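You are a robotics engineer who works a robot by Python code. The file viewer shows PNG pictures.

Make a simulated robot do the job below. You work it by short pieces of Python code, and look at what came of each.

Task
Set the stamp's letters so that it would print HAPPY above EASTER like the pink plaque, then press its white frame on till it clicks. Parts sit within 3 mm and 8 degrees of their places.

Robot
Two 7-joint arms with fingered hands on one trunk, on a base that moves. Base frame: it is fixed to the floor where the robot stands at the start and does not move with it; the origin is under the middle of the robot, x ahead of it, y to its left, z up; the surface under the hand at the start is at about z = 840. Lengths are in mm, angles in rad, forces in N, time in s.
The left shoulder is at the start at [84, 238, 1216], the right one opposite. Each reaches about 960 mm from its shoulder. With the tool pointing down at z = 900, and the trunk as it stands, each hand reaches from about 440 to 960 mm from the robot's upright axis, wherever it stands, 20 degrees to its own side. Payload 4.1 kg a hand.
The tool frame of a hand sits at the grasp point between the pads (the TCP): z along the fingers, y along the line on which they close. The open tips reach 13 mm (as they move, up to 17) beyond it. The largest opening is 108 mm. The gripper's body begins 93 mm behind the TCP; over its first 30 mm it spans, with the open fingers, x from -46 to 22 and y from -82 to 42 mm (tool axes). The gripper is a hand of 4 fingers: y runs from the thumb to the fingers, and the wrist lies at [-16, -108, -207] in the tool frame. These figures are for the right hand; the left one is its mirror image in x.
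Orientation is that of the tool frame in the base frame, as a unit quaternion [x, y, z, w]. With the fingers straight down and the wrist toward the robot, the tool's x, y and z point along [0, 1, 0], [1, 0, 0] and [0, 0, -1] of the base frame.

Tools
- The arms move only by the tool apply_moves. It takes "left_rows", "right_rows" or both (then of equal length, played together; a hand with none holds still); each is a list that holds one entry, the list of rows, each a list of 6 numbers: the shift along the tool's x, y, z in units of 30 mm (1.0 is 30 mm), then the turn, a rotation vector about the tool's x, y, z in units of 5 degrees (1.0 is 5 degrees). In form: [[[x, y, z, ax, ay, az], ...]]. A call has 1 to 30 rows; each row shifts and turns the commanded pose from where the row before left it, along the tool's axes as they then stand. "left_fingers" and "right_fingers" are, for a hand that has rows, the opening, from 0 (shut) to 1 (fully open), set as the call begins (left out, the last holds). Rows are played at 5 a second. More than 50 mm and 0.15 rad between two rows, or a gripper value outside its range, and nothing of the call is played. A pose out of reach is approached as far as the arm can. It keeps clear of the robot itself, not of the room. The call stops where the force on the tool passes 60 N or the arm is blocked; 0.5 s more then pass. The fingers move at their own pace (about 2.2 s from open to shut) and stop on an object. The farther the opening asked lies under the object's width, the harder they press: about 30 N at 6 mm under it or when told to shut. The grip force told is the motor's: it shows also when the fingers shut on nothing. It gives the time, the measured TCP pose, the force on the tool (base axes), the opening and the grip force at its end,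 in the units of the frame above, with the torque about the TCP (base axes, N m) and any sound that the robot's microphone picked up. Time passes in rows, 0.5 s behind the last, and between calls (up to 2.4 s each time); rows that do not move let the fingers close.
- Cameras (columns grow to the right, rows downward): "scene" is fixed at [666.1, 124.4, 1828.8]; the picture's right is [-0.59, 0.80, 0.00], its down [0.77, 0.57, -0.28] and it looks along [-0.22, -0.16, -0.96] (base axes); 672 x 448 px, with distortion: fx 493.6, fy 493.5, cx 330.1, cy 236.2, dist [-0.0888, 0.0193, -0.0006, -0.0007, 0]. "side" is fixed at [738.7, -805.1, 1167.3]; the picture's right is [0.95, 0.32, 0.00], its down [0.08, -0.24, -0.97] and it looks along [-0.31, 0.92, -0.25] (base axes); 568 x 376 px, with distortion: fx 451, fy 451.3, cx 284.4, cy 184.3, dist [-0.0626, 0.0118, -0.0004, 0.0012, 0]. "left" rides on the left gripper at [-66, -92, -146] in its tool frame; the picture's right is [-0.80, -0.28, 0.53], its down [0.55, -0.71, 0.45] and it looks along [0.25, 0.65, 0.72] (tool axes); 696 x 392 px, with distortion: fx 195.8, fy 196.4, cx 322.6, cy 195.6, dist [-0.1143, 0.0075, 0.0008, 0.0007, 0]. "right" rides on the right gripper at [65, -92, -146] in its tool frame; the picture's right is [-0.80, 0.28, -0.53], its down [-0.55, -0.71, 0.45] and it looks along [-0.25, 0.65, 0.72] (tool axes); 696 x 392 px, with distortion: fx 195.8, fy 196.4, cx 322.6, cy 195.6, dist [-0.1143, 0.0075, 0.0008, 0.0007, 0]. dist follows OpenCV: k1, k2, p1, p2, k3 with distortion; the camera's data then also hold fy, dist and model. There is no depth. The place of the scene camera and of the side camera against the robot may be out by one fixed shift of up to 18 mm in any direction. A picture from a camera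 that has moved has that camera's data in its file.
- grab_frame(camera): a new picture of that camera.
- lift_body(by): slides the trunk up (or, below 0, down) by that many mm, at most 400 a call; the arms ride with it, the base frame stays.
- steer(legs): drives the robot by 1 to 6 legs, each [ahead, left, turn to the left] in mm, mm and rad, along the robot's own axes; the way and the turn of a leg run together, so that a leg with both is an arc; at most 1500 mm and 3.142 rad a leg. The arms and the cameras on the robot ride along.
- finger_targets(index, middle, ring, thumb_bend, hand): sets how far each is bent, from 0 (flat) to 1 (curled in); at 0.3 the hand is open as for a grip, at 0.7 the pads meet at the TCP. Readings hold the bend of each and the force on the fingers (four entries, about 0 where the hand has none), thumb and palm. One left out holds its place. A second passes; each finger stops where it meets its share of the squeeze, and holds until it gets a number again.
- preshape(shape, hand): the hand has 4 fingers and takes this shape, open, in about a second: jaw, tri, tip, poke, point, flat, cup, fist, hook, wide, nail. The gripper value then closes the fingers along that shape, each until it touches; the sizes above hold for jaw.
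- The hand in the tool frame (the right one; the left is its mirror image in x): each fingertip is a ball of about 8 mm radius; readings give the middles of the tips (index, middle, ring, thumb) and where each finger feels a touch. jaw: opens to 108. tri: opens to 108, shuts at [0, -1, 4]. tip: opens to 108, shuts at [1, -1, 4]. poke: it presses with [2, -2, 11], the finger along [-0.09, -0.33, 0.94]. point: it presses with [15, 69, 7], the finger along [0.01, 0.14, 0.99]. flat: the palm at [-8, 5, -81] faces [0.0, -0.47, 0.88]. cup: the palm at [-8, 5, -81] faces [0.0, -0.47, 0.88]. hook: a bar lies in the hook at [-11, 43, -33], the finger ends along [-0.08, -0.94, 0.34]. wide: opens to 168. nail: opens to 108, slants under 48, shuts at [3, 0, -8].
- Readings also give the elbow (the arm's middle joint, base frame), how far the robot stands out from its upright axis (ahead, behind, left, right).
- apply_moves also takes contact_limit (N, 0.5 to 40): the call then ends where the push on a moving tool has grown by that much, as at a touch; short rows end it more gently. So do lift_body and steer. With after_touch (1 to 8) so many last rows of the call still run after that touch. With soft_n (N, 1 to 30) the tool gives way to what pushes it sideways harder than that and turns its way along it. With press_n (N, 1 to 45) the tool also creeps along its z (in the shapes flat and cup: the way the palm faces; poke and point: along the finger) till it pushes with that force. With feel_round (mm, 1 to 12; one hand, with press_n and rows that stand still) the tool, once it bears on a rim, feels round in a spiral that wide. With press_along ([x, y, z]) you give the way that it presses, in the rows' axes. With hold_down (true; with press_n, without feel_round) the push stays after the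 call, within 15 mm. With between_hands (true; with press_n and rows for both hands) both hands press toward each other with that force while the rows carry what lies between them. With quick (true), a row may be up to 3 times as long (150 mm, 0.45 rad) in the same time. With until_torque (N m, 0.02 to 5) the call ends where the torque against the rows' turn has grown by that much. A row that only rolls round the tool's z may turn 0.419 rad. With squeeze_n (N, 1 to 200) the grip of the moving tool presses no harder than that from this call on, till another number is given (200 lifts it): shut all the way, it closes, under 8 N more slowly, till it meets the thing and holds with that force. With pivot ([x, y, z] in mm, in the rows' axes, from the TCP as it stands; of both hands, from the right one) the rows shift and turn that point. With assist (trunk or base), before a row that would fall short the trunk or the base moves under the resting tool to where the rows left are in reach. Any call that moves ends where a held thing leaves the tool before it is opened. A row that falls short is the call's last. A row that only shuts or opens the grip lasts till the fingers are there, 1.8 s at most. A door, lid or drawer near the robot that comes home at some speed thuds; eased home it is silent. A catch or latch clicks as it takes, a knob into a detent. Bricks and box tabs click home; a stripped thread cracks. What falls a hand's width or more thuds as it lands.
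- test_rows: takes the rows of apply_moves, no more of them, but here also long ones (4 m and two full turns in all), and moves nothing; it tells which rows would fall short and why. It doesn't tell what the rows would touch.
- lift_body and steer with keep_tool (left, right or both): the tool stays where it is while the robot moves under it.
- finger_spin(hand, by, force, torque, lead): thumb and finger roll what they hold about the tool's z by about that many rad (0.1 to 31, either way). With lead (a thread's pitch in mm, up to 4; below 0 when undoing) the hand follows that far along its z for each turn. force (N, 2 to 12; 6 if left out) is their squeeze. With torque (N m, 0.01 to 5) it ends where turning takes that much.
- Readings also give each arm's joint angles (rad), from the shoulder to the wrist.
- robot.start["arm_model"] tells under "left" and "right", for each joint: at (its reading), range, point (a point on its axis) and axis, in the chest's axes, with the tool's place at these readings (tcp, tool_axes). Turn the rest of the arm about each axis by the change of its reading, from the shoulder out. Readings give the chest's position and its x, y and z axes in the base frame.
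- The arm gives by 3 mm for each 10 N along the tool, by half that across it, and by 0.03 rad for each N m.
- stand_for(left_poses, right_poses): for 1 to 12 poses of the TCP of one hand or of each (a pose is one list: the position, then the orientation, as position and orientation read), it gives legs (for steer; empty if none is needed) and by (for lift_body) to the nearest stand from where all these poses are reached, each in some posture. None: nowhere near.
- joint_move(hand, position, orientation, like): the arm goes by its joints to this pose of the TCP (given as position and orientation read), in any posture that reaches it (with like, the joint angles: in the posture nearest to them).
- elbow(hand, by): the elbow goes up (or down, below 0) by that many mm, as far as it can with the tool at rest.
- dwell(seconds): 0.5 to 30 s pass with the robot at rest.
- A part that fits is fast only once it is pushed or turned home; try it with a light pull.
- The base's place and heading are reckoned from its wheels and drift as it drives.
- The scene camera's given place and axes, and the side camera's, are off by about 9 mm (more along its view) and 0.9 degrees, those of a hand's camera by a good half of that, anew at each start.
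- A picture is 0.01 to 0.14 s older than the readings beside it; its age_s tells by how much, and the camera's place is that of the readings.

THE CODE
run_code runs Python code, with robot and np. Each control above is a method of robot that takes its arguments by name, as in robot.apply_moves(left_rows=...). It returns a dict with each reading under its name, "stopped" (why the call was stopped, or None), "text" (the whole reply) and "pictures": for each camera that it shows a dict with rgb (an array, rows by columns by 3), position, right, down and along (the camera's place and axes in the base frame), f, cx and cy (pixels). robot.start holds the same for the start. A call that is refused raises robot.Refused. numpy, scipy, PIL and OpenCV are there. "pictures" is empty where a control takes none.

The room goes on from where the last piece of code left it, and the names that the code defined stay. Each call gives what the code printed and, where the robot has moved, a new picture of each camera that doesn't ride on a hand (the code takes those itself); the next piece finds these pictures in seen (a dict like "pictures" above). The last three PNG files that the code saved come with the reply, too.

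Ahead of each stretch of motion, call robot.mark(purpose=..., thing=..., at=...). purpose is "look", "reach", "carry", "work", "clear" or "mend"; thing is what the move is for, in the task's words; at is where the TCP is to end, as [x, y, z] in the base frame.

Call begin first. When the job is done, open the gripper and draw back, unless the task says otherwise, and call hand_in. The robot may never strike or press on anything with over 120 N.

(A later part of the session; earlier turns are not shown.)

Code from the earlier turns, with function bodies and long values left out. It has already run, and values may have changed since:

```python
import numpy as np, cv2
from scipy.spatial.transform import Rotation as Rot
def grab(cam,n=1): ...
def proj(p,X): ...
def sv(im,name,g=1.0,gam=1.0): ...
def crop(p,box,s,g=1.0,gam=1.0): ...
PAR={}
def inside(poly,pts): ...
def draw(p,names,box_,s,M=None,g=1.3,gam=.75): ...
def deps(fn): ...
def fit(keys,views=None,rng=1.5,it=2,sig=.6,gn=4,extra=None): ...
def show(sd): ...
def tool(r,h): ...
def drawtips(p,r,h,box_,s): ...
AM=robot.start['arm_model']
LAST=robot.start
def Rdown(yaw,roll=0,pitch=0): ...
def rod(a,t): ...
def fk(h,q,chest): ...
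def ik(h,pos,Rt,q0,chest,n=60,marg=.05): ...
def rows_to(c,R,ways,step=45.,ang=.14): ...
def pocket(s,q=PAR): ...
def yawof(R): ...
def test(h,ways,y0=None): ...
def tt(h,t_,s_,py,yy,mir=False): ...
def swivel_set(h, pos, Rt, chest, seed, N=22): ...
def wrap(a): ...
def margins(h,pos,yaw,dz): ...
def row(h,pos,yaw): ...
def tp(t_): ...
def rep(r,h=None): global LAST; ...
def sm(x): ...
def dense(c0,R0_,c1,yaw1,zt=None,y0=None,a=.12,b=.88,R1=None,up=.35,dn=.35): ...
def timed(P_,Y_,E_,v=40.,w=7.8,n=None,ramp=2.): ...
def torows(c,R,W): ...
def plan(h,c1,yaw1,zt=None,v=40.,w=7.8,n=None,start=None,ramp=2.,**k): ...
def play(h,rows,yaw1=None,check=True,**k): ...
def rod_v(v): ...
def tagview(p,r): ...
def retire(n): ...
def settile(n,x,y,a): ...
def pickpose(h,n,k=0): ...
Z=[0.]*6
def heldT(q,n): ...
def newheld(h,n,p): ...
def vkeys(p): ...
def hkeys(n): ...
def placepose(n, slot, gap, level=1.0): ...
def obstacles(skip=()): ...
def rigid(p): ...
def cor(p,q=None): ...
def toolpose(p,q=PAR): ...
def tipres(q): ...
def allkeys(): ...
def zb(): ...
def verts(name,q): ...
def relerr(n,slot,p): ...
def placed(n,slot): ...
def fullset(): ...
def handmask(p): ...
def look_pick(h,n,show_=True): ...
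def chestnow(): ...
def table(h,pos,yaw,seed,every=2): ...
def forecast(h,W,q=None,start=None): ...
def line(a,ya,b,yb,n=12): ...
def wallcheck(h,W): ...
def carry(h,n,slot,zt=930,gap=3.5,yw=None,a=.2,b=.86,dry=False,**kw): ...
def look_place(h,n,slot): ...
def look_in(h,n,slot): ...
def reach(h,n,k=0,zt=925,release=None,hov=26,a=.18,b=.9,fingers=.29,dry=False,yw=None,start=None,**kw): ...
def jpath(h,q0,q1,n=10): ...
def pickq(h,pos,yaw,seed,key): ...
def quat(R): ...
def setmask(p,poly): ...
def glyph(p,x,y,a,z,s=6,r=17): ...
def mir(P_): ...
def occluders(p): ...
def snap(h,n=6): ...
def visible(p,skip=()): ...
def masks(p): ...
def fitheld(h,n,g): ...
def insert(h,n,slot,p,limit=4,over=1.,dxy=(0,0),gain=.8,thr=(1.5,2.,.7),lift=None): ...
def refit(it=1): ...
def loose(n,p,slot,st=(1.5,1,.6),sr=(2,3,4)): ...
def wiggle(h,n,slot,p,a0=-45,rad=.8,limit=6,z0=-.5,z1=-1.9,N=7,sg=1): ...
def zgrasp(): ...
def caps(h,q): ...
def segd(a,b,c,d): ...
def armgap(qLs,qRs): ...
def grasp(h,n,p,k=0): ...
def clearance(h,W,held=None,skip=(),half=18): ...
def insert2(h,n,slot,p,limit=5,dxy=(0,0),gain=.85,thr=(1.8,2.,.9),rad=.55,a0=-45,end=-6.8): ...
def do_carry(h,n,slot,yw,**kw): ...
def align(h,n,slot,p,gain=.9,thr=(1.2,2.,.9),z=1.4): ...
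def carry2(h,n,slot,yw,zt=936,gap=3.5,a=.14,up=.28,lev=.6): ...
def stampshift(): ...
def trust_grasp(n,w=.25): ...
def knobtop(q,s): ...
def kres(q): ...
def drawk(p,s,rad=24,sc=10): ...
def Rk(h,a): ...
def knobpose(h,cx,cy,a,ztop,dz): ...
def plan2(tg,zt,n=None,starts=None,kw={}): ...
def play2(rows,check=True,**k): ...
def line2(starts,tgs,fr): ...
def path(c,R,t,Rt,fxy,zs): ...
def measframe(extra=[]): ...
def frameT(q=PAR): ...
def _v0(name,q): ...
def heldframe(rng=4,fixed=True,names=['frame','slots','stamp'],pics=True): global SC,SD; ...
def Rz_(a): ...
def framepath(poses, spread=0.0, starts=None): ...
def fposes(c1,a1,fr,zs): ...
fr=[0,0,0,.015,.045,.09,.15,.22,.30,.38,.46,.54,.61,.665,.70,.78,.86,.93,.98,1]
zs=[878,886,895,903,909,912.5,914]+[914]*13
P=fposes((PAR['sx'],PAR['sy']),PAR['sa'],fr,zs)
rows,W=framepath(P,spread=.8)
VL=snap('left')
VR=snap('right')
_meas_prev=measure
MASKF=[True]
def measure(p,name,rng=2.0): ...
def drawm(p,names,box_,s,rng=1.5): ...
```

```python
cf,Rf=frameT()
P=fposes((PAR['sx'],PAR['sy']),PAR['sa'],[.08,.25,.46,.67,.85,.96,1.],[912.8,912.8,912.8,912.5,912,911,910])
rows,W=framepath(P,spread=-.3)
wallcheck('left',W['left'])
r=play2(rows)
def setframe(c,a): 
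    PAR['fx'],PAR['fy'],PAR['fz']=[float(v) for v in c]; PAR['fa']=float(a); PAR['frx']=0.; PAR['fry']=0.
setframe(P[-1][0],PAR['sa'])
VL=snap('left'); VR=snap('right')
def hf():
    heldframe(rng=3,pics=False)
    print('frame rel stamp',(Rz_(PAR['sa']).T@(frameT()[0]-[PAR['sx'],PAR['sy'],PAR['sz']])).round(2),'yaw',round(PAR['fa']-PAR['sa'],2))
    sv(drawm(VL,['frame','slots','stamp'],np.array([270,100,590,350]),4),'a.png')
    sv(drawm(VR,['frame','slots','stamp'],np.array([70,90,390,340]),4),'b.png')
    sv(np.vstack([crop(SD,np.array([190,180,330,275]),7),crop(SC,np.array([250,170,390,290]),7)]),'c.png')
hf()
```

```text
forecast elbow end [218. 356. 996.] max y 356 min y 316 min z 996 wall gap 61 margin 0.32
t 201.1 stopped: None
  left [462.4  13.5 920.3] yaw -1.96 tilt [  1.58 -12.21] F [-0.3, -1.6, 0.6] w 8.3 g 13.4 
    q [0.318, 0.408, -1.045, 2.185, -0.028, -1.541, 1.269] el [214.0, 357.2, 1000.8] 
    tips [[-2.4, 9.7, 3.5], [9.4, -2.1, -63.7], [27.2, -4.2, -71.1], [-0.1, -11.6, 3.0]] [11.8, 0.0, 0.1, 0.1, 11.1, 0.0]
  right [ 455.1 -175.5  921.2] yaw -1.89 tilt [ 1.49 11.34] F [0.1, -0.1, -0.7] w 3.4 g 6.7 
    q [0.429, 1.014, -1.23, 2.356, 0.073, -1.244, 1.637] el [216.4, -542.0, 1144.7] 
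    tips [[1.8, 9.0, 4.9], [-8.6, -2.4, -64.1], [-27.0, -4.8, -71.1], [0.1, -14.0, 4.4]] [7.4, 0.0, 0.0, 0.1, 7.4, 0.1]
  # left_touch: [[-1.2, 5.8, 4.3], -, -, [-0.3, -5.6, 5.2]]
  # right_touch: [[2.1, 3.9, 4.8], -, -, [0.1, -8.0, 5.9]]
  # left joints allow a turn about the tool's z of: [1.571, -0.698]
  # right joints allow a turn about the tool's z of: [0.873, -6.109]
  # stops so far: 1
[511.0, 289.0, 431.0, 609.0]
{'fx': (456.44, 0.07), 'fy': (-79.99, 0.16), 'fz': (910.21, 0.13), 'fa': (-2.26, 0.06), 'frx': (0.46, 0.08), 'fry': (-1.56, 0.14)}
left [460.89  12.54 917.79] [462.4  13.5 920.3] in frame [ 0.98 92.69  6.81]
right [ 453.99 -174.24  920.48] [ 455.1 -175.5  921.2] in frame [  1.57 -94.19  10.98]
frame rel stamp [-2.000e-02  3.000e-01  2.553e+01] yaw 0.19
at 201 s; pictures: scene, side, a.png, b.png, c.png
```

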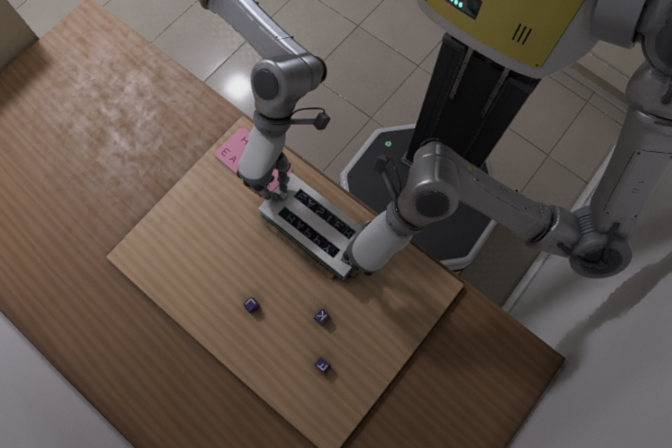

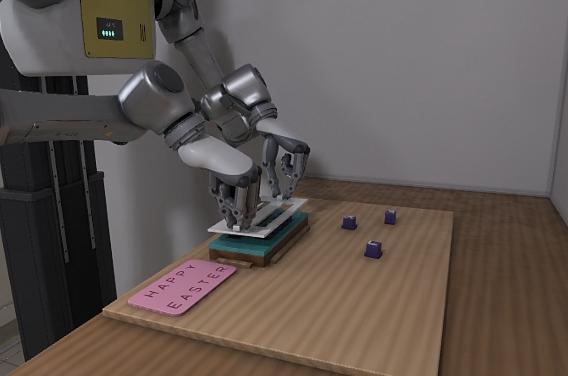

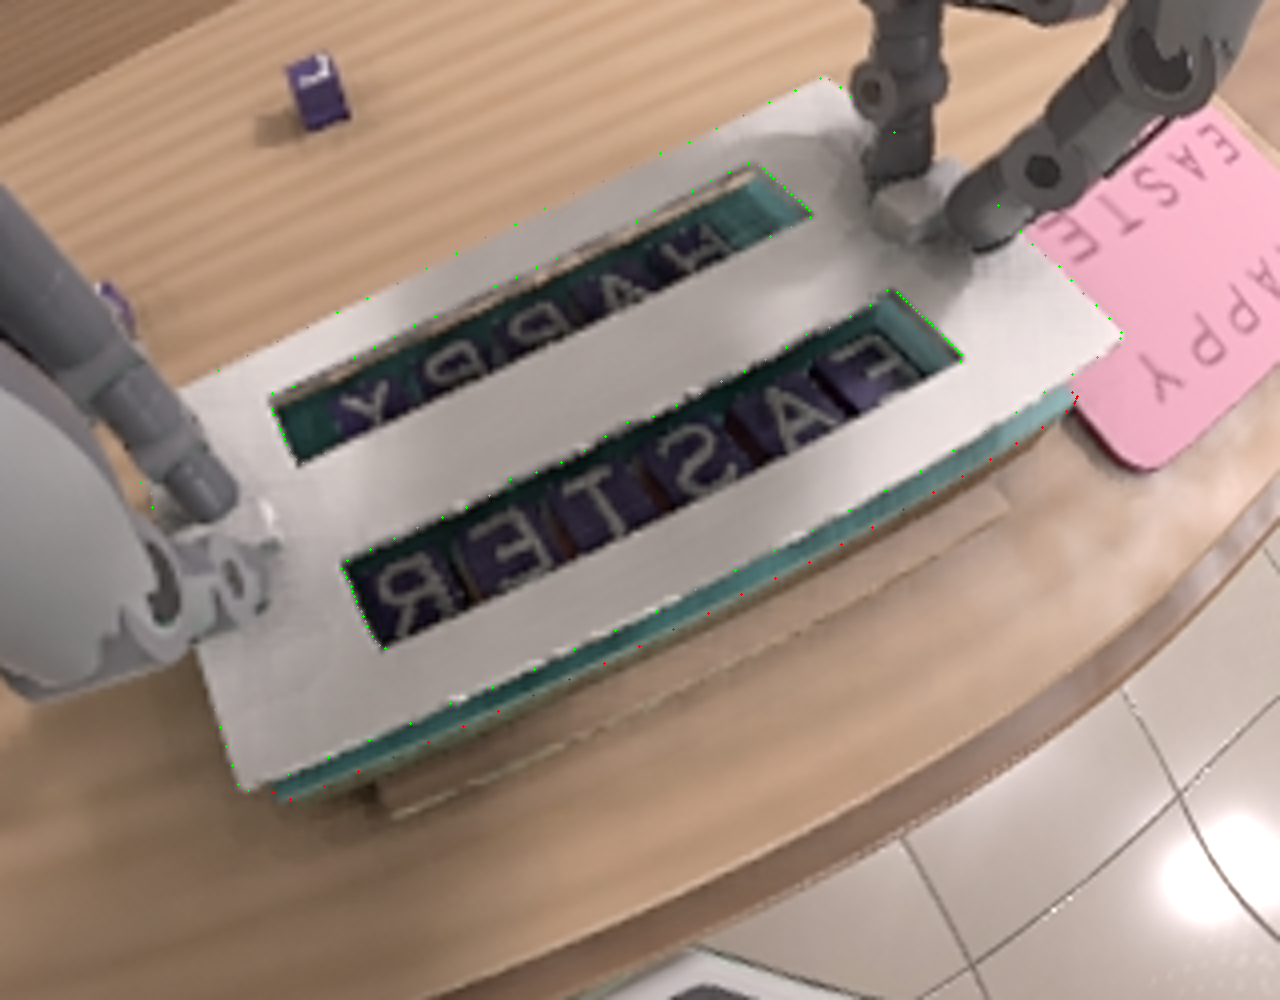

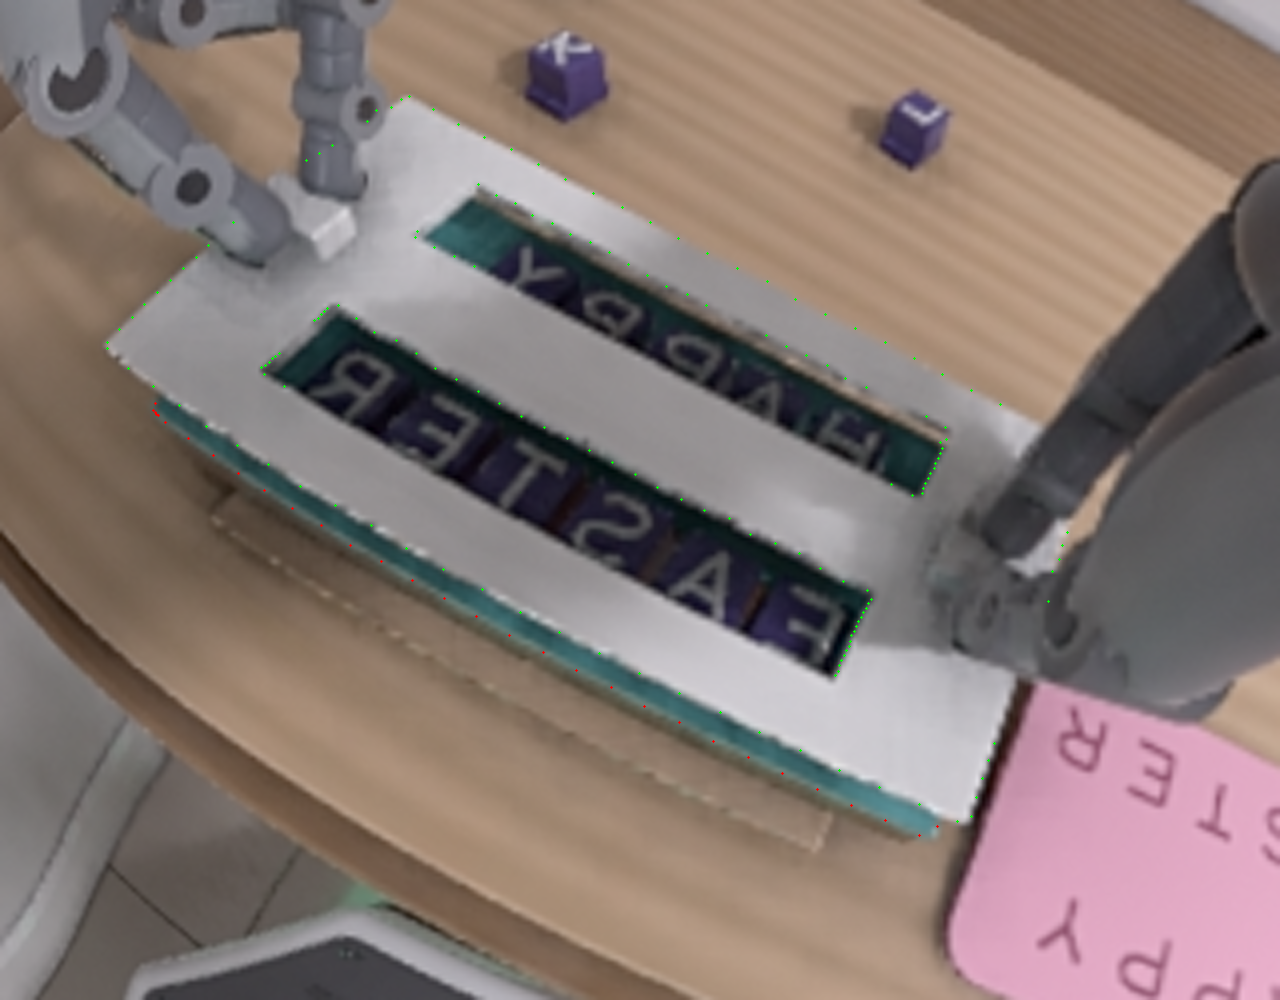

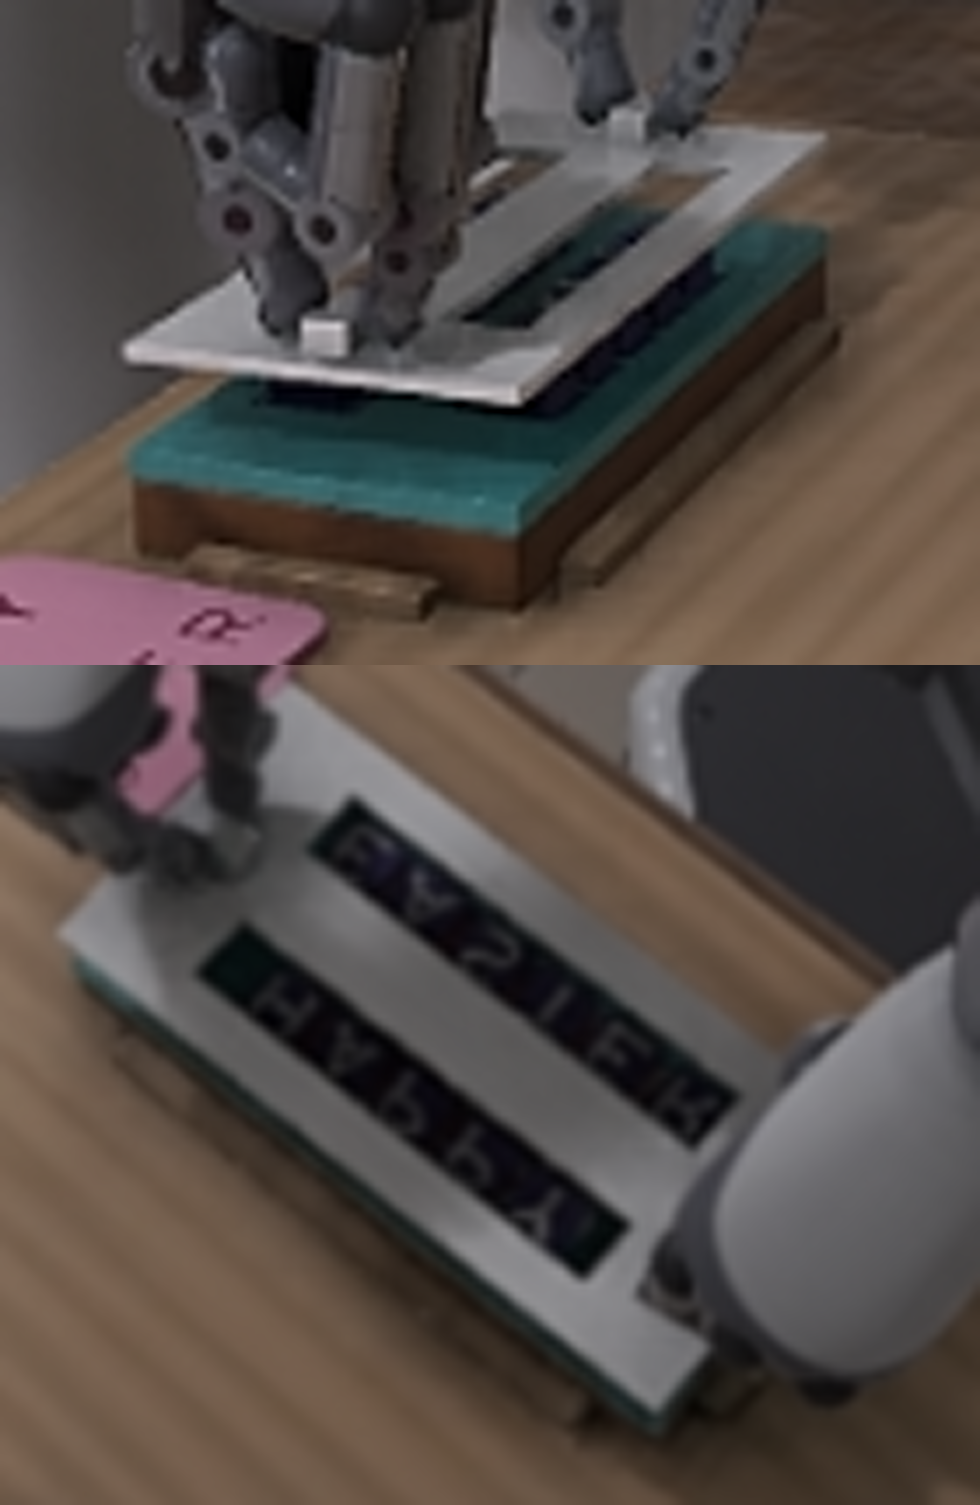

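```python
cf,Rf=frameT()
zs=[908,905.5,903,900.5,898,895.5,893,891,889.5,888.3,887.2,886.2]
P=[(np.r_[cf[:2]+(np.array([PAR['sx'],PAR['sy']])-cf[:2])*min(1,(i+1)/2),z],Rz_((PAR['sa']-PAR['fa'])*min(1,(i+1)/2))@rod(np.array([1.,0,0]),np.radians(-.3*min(1,(i+1)/2)))@Rf) for i,z in enumerate(zs)]
rows,W=framepath(P,spread=-.2)
robot.mark(purpose='carry',thing='white frame',at=[float(v) for v in W['left'][-3][0]])
z0={h:tool(LAST,h)[0][2] for h in W}
r=play2(rows,contact_limit=3)
print(r['text'])
dz=np.mean([tool(LAST,h)[0][2]-z0[h] for h in W]); print(dz)
setframe([PAR['sx'],PAR['sy'],max(888.1,cf[2]+dz)],PAR['sa'])
VL=snap('left'); VR=snap('right'); hf()
```

```text
t 204.1 stopped: stopped in row 12 (left hand): the force on the tool changed by as much as was asked; the commanded pose now lies on the row's line, as far along as the tool got
  left [460.2  13.7 896.4] yaw -1.93 tilt [  1.89 -13.02] F [-0.6, 0.1, -0.2] w 8.3 g 14.2 
    q [0.298, 0.421, -1.061, 2.138, -0.042, -1.466, 1.288] el [203.1, 364.8, 1001.1] 
    tips [[-2.4, 9.7, 3.5], [9.4, -2.1, -63.7], [27.2, -4.2, -71.1], [-0.1, -11.6, 3.0]] [11.8, 0.1, 0.0, 0.0, 12.0, 0.0]
  right [ 453.8 -175.2  897.2] yaw -2.52 tilt [ 1.71 11.33] F [-0.4, -0.3, -0.5] w 3.4 g 6.0 
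    q [0.398, 0.99, -1.234, 2.3, 0.035, -1.21, 1.639] el [208.9, -533.9, 1133.5] 
    tips [[1.4, 9.3, 5.0], [-8.6, -2.4, -64.1], [-27.0, -4.8, -71.1], [0.1, -14.0, 4.4]] [7.3, 0.1, 0.1, 0.1, 7.6, 0.1]
  # left_touch: [[-0.9, 6.2, 3.9], -, -, [0.3, -5.4, 5.0]]
  # right_touch: [[0.8, 4.8, 4.5], -, -, [-0.8, -8.1, 5.1]]
  # left joints allow a turn about the tool's z of: [1.571, -0.873]
  # right joints allow a turn about the tool's z of: [0.873, -6.109]
  # heard: snap
  # stops so far: 1
  # stopped in row 12 (left hand): the force on the tool changed by as much as was asked; the commanded pose now lies on the row's line, as far along as the tool got
[511.0, 289.0, 436.0, 605.0]
t: 204.1
left_position: [460.2, 13.7, 896.4]
left_orientation: [0.713, 0.692, -0.093, 0.067]
left_ft_force: [-0.6, 0.1, -0.2]
left_wrist_torque: [0.03, 0.02, 0.04]
left_gripper_width: 8.3
left_grip_force: 14.2
left_shape: tip
left_bend: [0.68, 1.0, 1.0, 0.67]
left_finger forces: [11.8, 0.1, 0.0, 0.0, 12.0, 0.0]
left_fingertips: [[-2.4, 9.7, 3.5], [9.4, -2.1, -63.7], [27.2, -4.2, -71.1], [-0.1, -11.6, 3.0]]
left_touch: [[-0.9, 6.2, 3.9], -, -, [0.3, -5.4, 5.0]]
left_joint angles: [0.298, 0.421, -1.061, 2.138, -0.042, -1.466, 1.288]
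left_elbow: [203.1, 364.8, 1001.1]
right_position: [453.8, -175.2, 897.2]
right_orientation: [0.72, 0.687, 0.061, -0.079]
right_ft_force: [-0.4, -0.3, -0.5]
right_wrist_torque: [-0.01, 0.0, 0.01]
right_gripper_width: 3.4
right_grip_force: 6.0
right_shape: tip
right_bend: [0.67, 1.0, 1.0, 0.66]
right_finger forces: [7.3, 0.1, 0.1, 0.1, 7.6, 0.1]
right_fingertips: [[1.4, 9.3, 5.0], [-8.6, -2.4, -64.1], [-27.0, -4.8, -71.1], [0.1, -14.0, 4.4]]
right_touch: [[0.8, 4.8, 4.5], -, -, [-0.8, -8.1, 5.1]]
right_joint angles: [0.398, 0.99, -1.234, 2.3, 0.035, -1.21, 1.639]
right_elbow: [208.9, -533.9, 1133.5]
left joints allow a turn about the tool's z of: [1.571, -0.873]
right joints allow a turn about the tool's z of: [0.873, -6.109]
trunk travel left (down, up): [-846.0, 94.0]
robot x, y, heading: [-6.2, -2.5, -0.001]
stands out: [511.0, 289.0, 436.0, 605.0]
chest position: [3.4, -1.5, 1339.8]
chest axes: [[1.0, 0.0, -0.0025], [0.0, 1.0, 0.0009], [0.0025, -0.0009, 1.0]]
heard: snap
stops so far: 1
stopped in row 12 (left hand): the force on the tool changed by as much as was asked; the commanded pose now lies on the row's line, as far along as the tool got
-23.94999999999999
{'fx': (456.66, 0.11), 'fy': (-79.99, 0.19), 'fz': (889.12, 0.15), 'fa': (-2.5, 0.08), 'frx': (-0.15, 0.09), 'fry': (-0.21, 0.15)}
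left [461.36  12.08 896.46] [460.2  13.7 896.4] in frame [ 0.72 92.17  7.58]
right [ 454.55 -173.83  898.65] [ 453.8 -175.2  897.2] in frame [  2.02 -93.86   9.28]
frame rel stamp [0.2  0.3  4.44] yaw -0.05
at 204 s; pictures: scene, side, a.png, b.png, c.png
```

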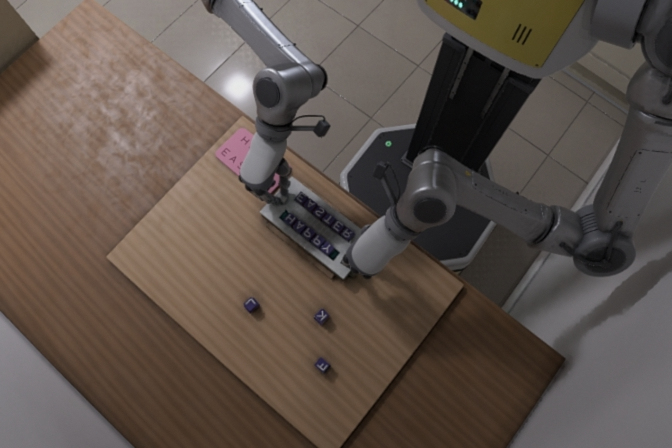

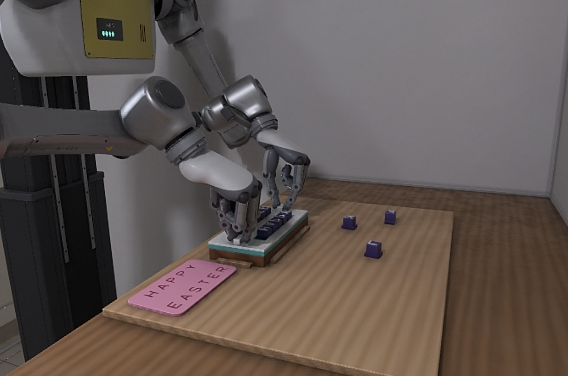

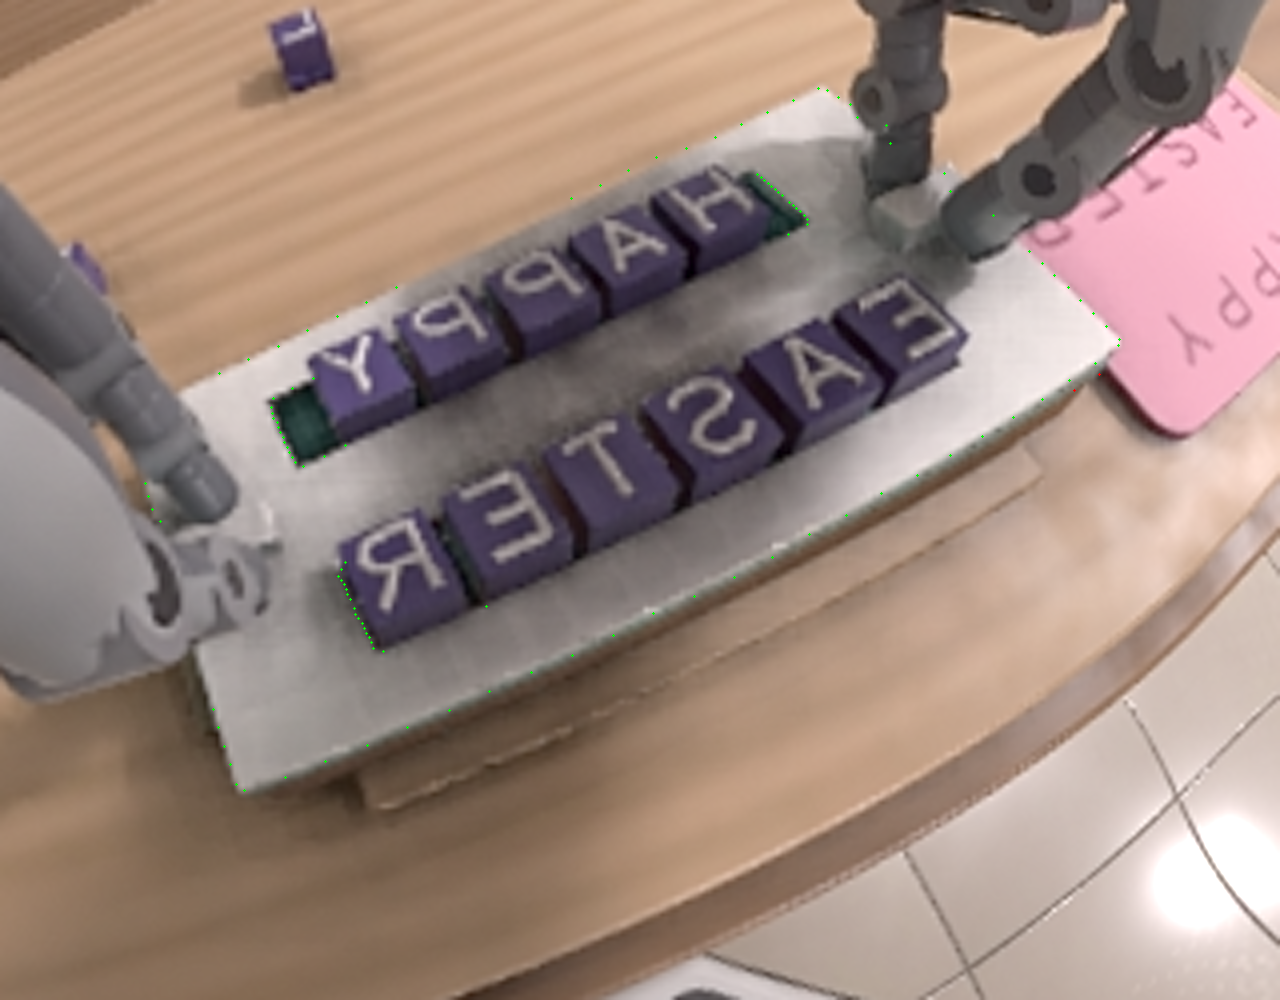

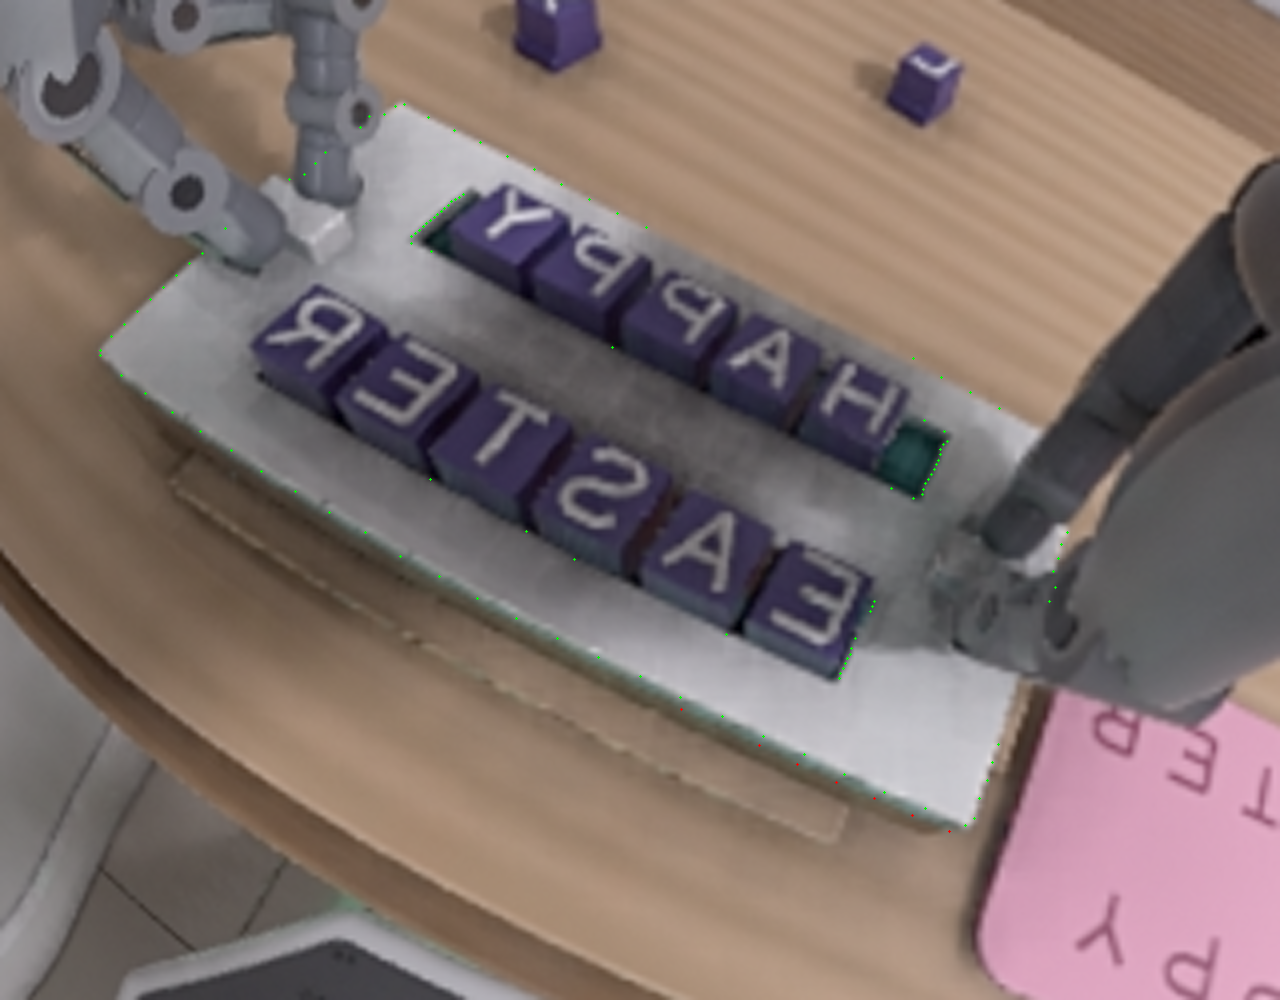

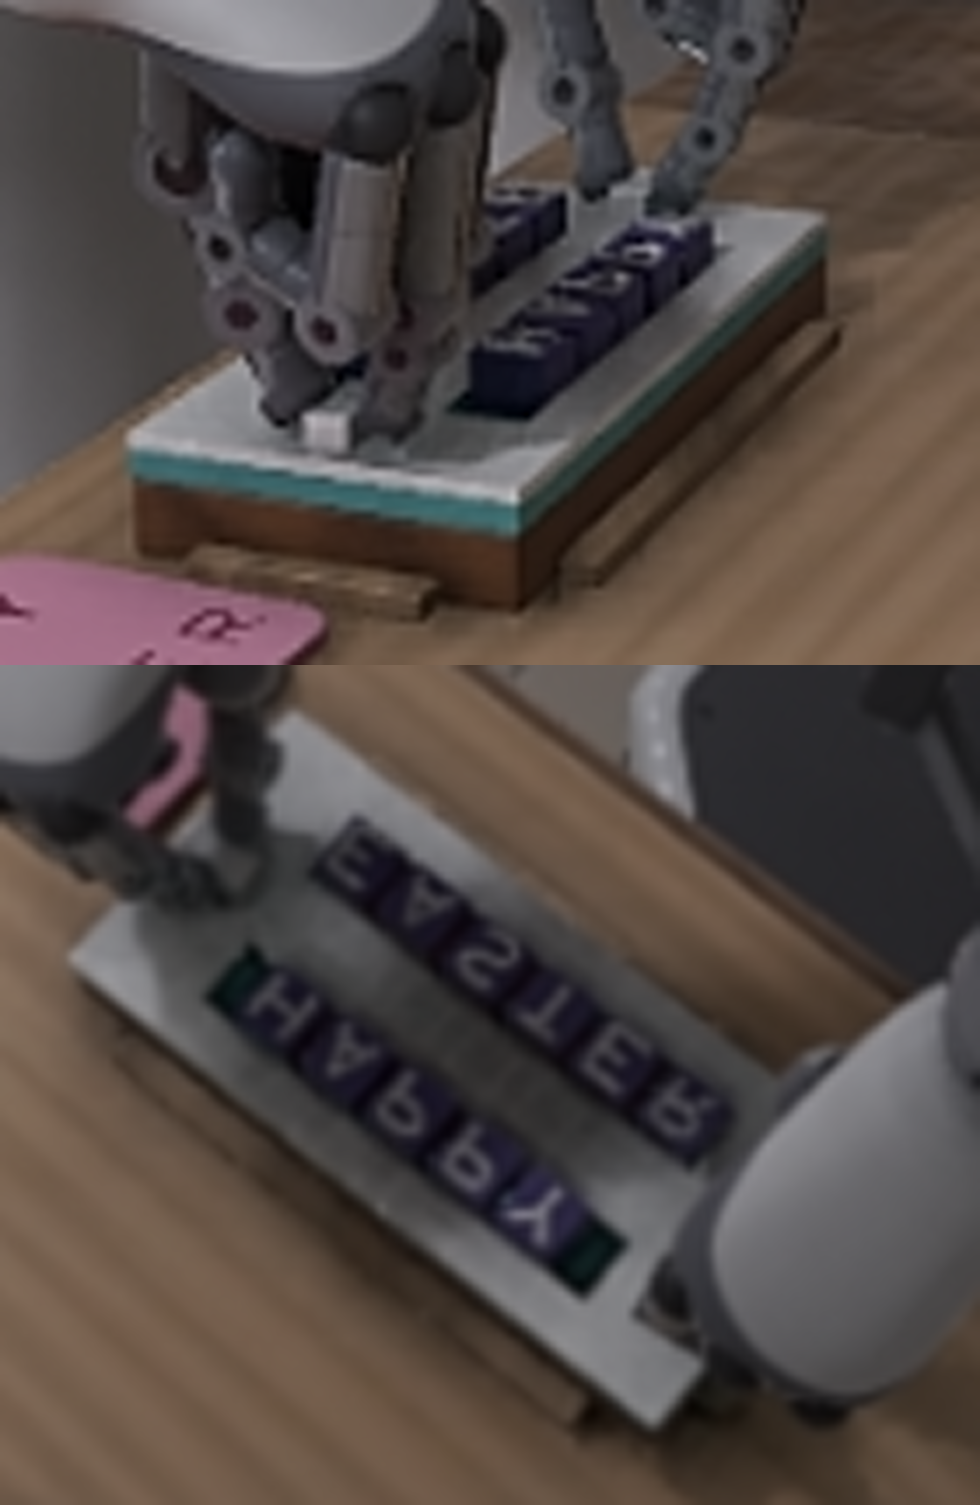

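```python
robot.mark(purpose='work',thing='white frame',at=[460.,13.,895.])
PRE=dict(LAST)
r=rep(robot.apply_moves(left_rows=[[Z]*6],right_rows=[[Z]*6],press_n=12))
print([l for l in r['text'].split('\n') if 'mean' in l or 'heard' in l])
d=grab('side',8); sv(np.vstack([crop(SD,np.array([190,200,330,275]),7),crop(d,np.array([190,200,330,275]),7)]),'c.png')
```

```text
t 205.8 stopped: None
  left [461.   13.  895.5] yaw -1.82 tilt [  1.58 -13.19] F [0.2, 3.1, 9.8] w 8.2 g 13.9 
    q [0.297, 0.419, -1.061, 2.131, -0.049, -1.456, 1.288] el [202.8, 363.5, 1000.6] 
    tips [[-2.4, 9.7, 3.5], [9.4, -2.1, -63.7], [27.2, -4.2, -71.1], [-0.1, -11.6, 3.0]] [18.0, 0.1, 0.0, 0.1, 14.8, 0.0]
  right [ 456.  -174.   895.8] yaw -2.37 tilt [ 1.53 11.17] F [0.7, -4.1, 10.0] w 3.7 g 14.1 
    q [0.4, 0.981, -1.236, 2.293, 0.037, -1.213, 1.634] el [208.7, -530.1, 1132.0] 
    tips [[1.4, 7.9, 4.7], [-8.6, -2.4, -64.1], [-27.0, -4.8, -71.1], [-0.4, -14.3, 3.1]] [21.0, 0.1, 0.1, 0.0, 16.3, 0.0]
  # left_touch: [[-0.5, 7.0, 5.8], -, -, [0.4, -6.5, 3.9]]
  # right_touch: [[0.3, 5.3, 7.2], -, -, [-0.1, -9.1, 3.8]]
  # left joints allow a turn about the tool's z of: [1.571, -0.873]
  # right joints allow a turn about the tool's z of: [0.873, -6.109]
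  # stops so far: 1
['left_mean force: [-0.68, 2.68, 9.79]', 'right_mean force: [0.62, -3.77, 9.42]']
at 206 s; pictures: scene, side, c.png
```

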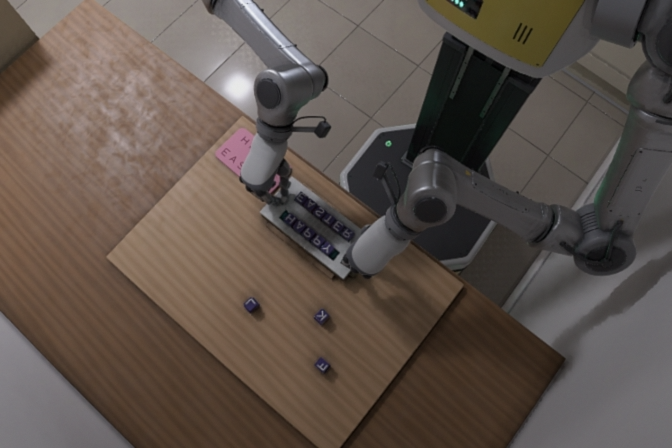

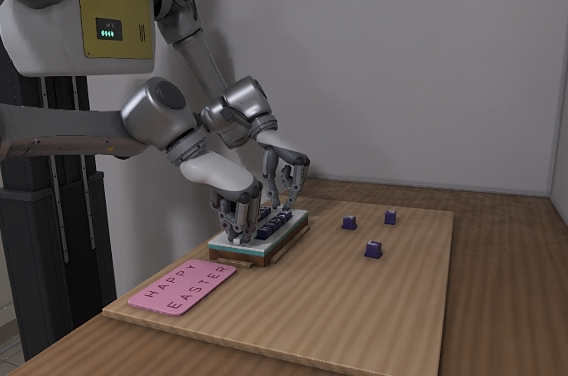

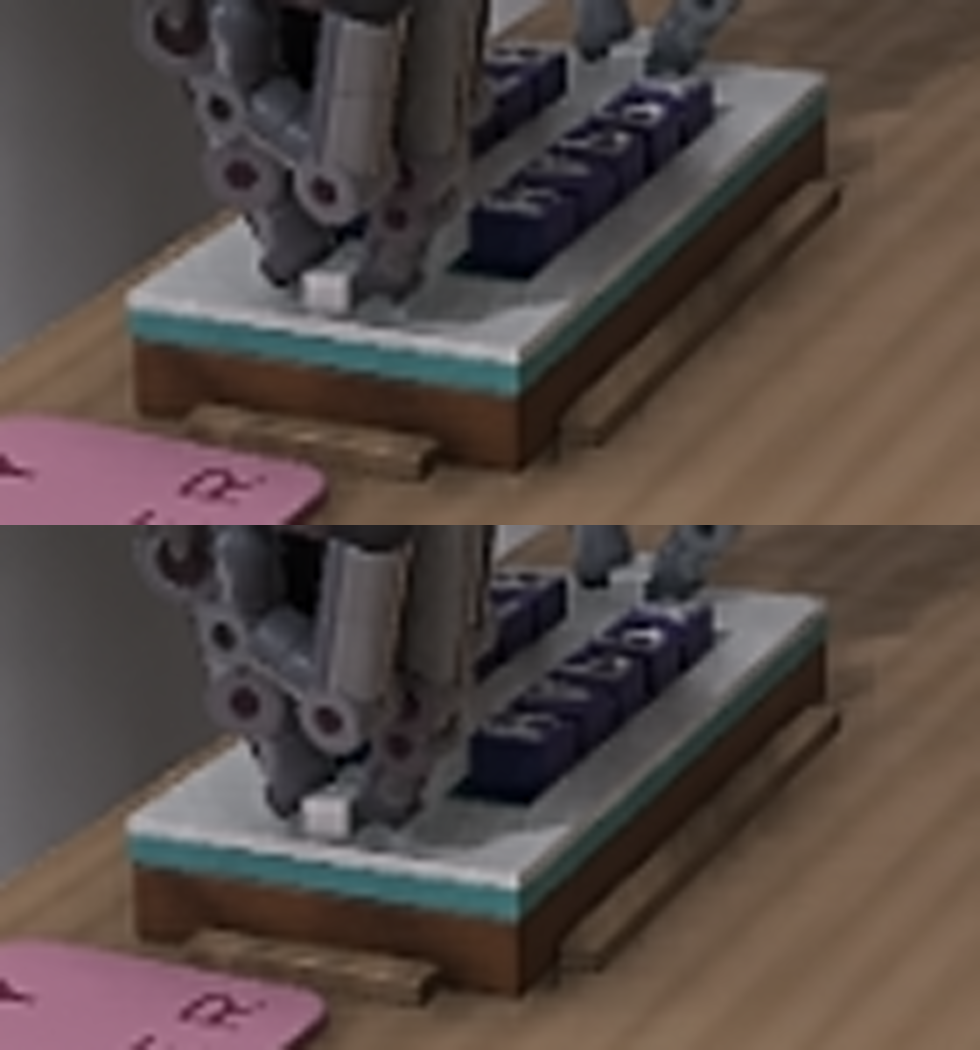

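```python
rows={}
for h in('left','right'):
    c,R=tool(LAST,h); up=R.T@np.array([0,0,1.])
    rows[h]=[[0,0,-2.1/30,0,0,0]]*2+[[float(v) for v in np.r_[up*.9/30,0,0,0]]]*2+[Z]*3
r=play2(rows)
print([l for l in r['text'].split('\n') if 'mean' in l or 'heard' in l])
d2=grab('side',8); sv(np.vstack([crop(d,np.array([190,200,330,275]),7),crop(d2,np.array([190,200,330,275]),7)]),'c.png')
```

```text
t 207.7 stopped: None
  left [461.   14.2 896.1] yaw -1.93 tilt [  1.89 -13.02] F [1.0, 1.9, 0.9] w 8.3 g 14.1 
    q [0.297, 0.417, -1.059, 2.138, -0.044, -1.468, 1.285] el [201.2, 364.5, 1000.3] 
    tips [[-0.3, 10.2, 3.5], [9.4, -2.1, -63.7], [27.2, -4.2, -71.1], [-1.2, -11.7, 3.2]] [12.4, 0.0, 0.0, 0.0, 11.7, 0.0]
  right [ 454.5 -173.4  897.7] yaw -2.34 tilt [ 1.85 11.16] F [0.8, -0.6, -1.4] w 3.1 g 6.2 
    q [0.398, 0.984, -1.234, 2.302, 0.038, -1.218, 1.632] el [209.6, -533.8, 1133.3] 
    tips [[1.3, 9.2, 5.1], [-8.6, -2.4, -64.1], [-27.0, -4.8, -71.1], [-0.4, -14.3, 3.1]] [7.1, 0.1, 0.1, 0.1, 6.5, 0.0]
  # left_touch: [[-1.0, 5.7, 3.7], -, -, [0.0, -6.2, 4.9]]
  # right_touch: [[1.7, 4.4, 5.0], -, -, [0.0, -8.0, 4.8]]
  # left joints allow a turn about the tool's z of: [1.571, -0.873]
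  # right joints allow a turn about the tool's z of: [0.873, -6.109]
  # stops so far: 1
[511.0, 289.0, 435.0, 604.0]
['left_mean force: [0.12, 1.28, -0.14]', 'right_mean force: [0.43, -1.09, 0.07]']
at 208 s; pictures: scene, side, c.png
```

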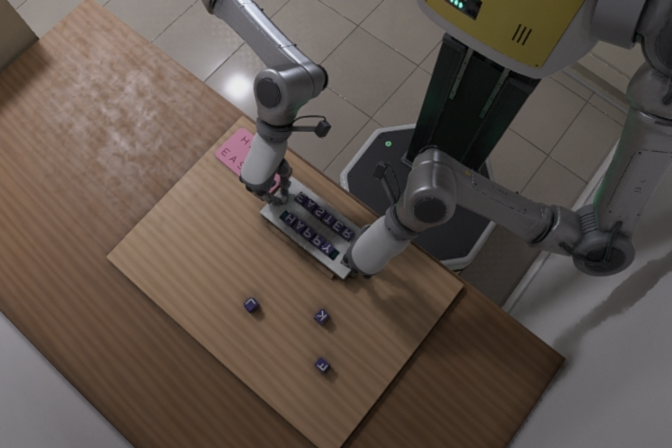

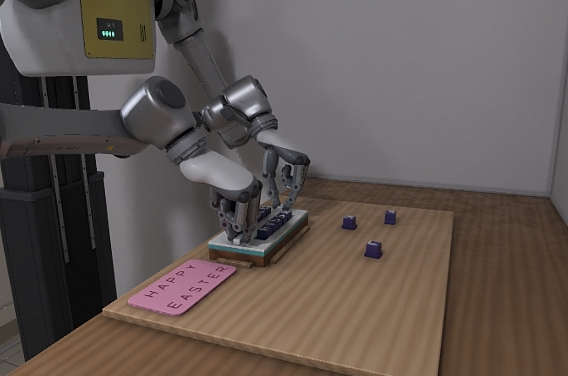

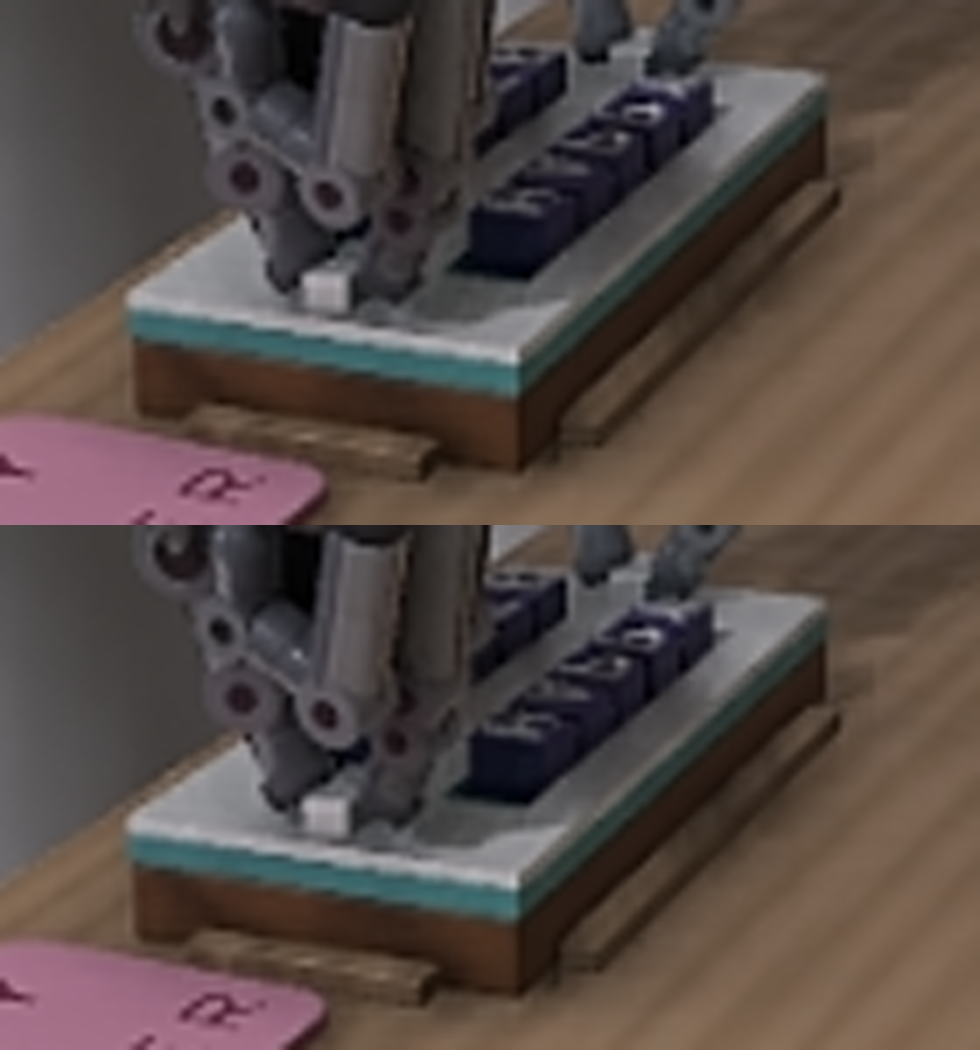

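```python
rows={}
for h in('left','right'):
    c,R=tool(LAST,h); up=R.T@np.array([0,0,1.])
    rows[h]=[[float(v) for v in np.r_[up*1.2/30,0,0,0]]]*2+[Z]*3
r=play2(rows)
print([l for l in r['text'].split('\n') if 'mean' in l or 'heard' in l])
d3=grab('side',8); sv(np.vstack([crop(d2,np.array([190,200,330,275]),7),crop(d3,np.array([190,200,330,275]),7)]),'c.png')
```

```text
t 209.2 stopped: None
  left [461.1  13.4 901.5] yaw -1.99 tilt [  1.72 -13.03] F [1.5, -2.5, 4.2] w 7.8 g 7.8 
    q [0.298, 0.419, -1.056, 2.149, -0.042, -1.475, 1.283] el [203.3, 362.6, 998.9] 
    tips [[-2.5, 5.1, 2.9], [9.4, -2.1, -63.7], [27.2, -4.2, -71.1], [-1.7, -6.5, 1.3]] [0.0, 0.0, 0.0, 0.1, 0.0, 0.0]
  right [ 454.3 -175.7  899.4] yaw -2.50 tilt [ 1.87 11.16] F [0.8, -0.1, -2.9] w 2.3 g 10.4 
    q [0.398, 0.986, -1.232, 2.306, 0.04, -1.222, 1.632] el [209.6, -533.8, 1133.3] 
    tips [[1.9, 7.6, 5.7], [-8.6, -2.4, -64.1], [-27.0, -4.8, -71.1], [0.0, -13.3, 3.6]] [11.5, 0.0, 0.0, 0.0, 10.7, 0.0]
  # right_touch: [[2.0, 3.2, 6.7], -, -, [0.3, -9.4, 7.2]]
  # left joints allow a turn about the tool's z of: [1.571, -0.873]
  # right joints allow a turn about the tool's z of: [0.873, -6.109]
  # stops so far: 1
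[511.0, 289.0, 435.0, 604.0]
['left_mean force: [0.1, 0.11, -0.81]', 'right_mean force: [0.09, -0.06, -2.71]']
at 209 s; pictures: scene, side, c.png
```

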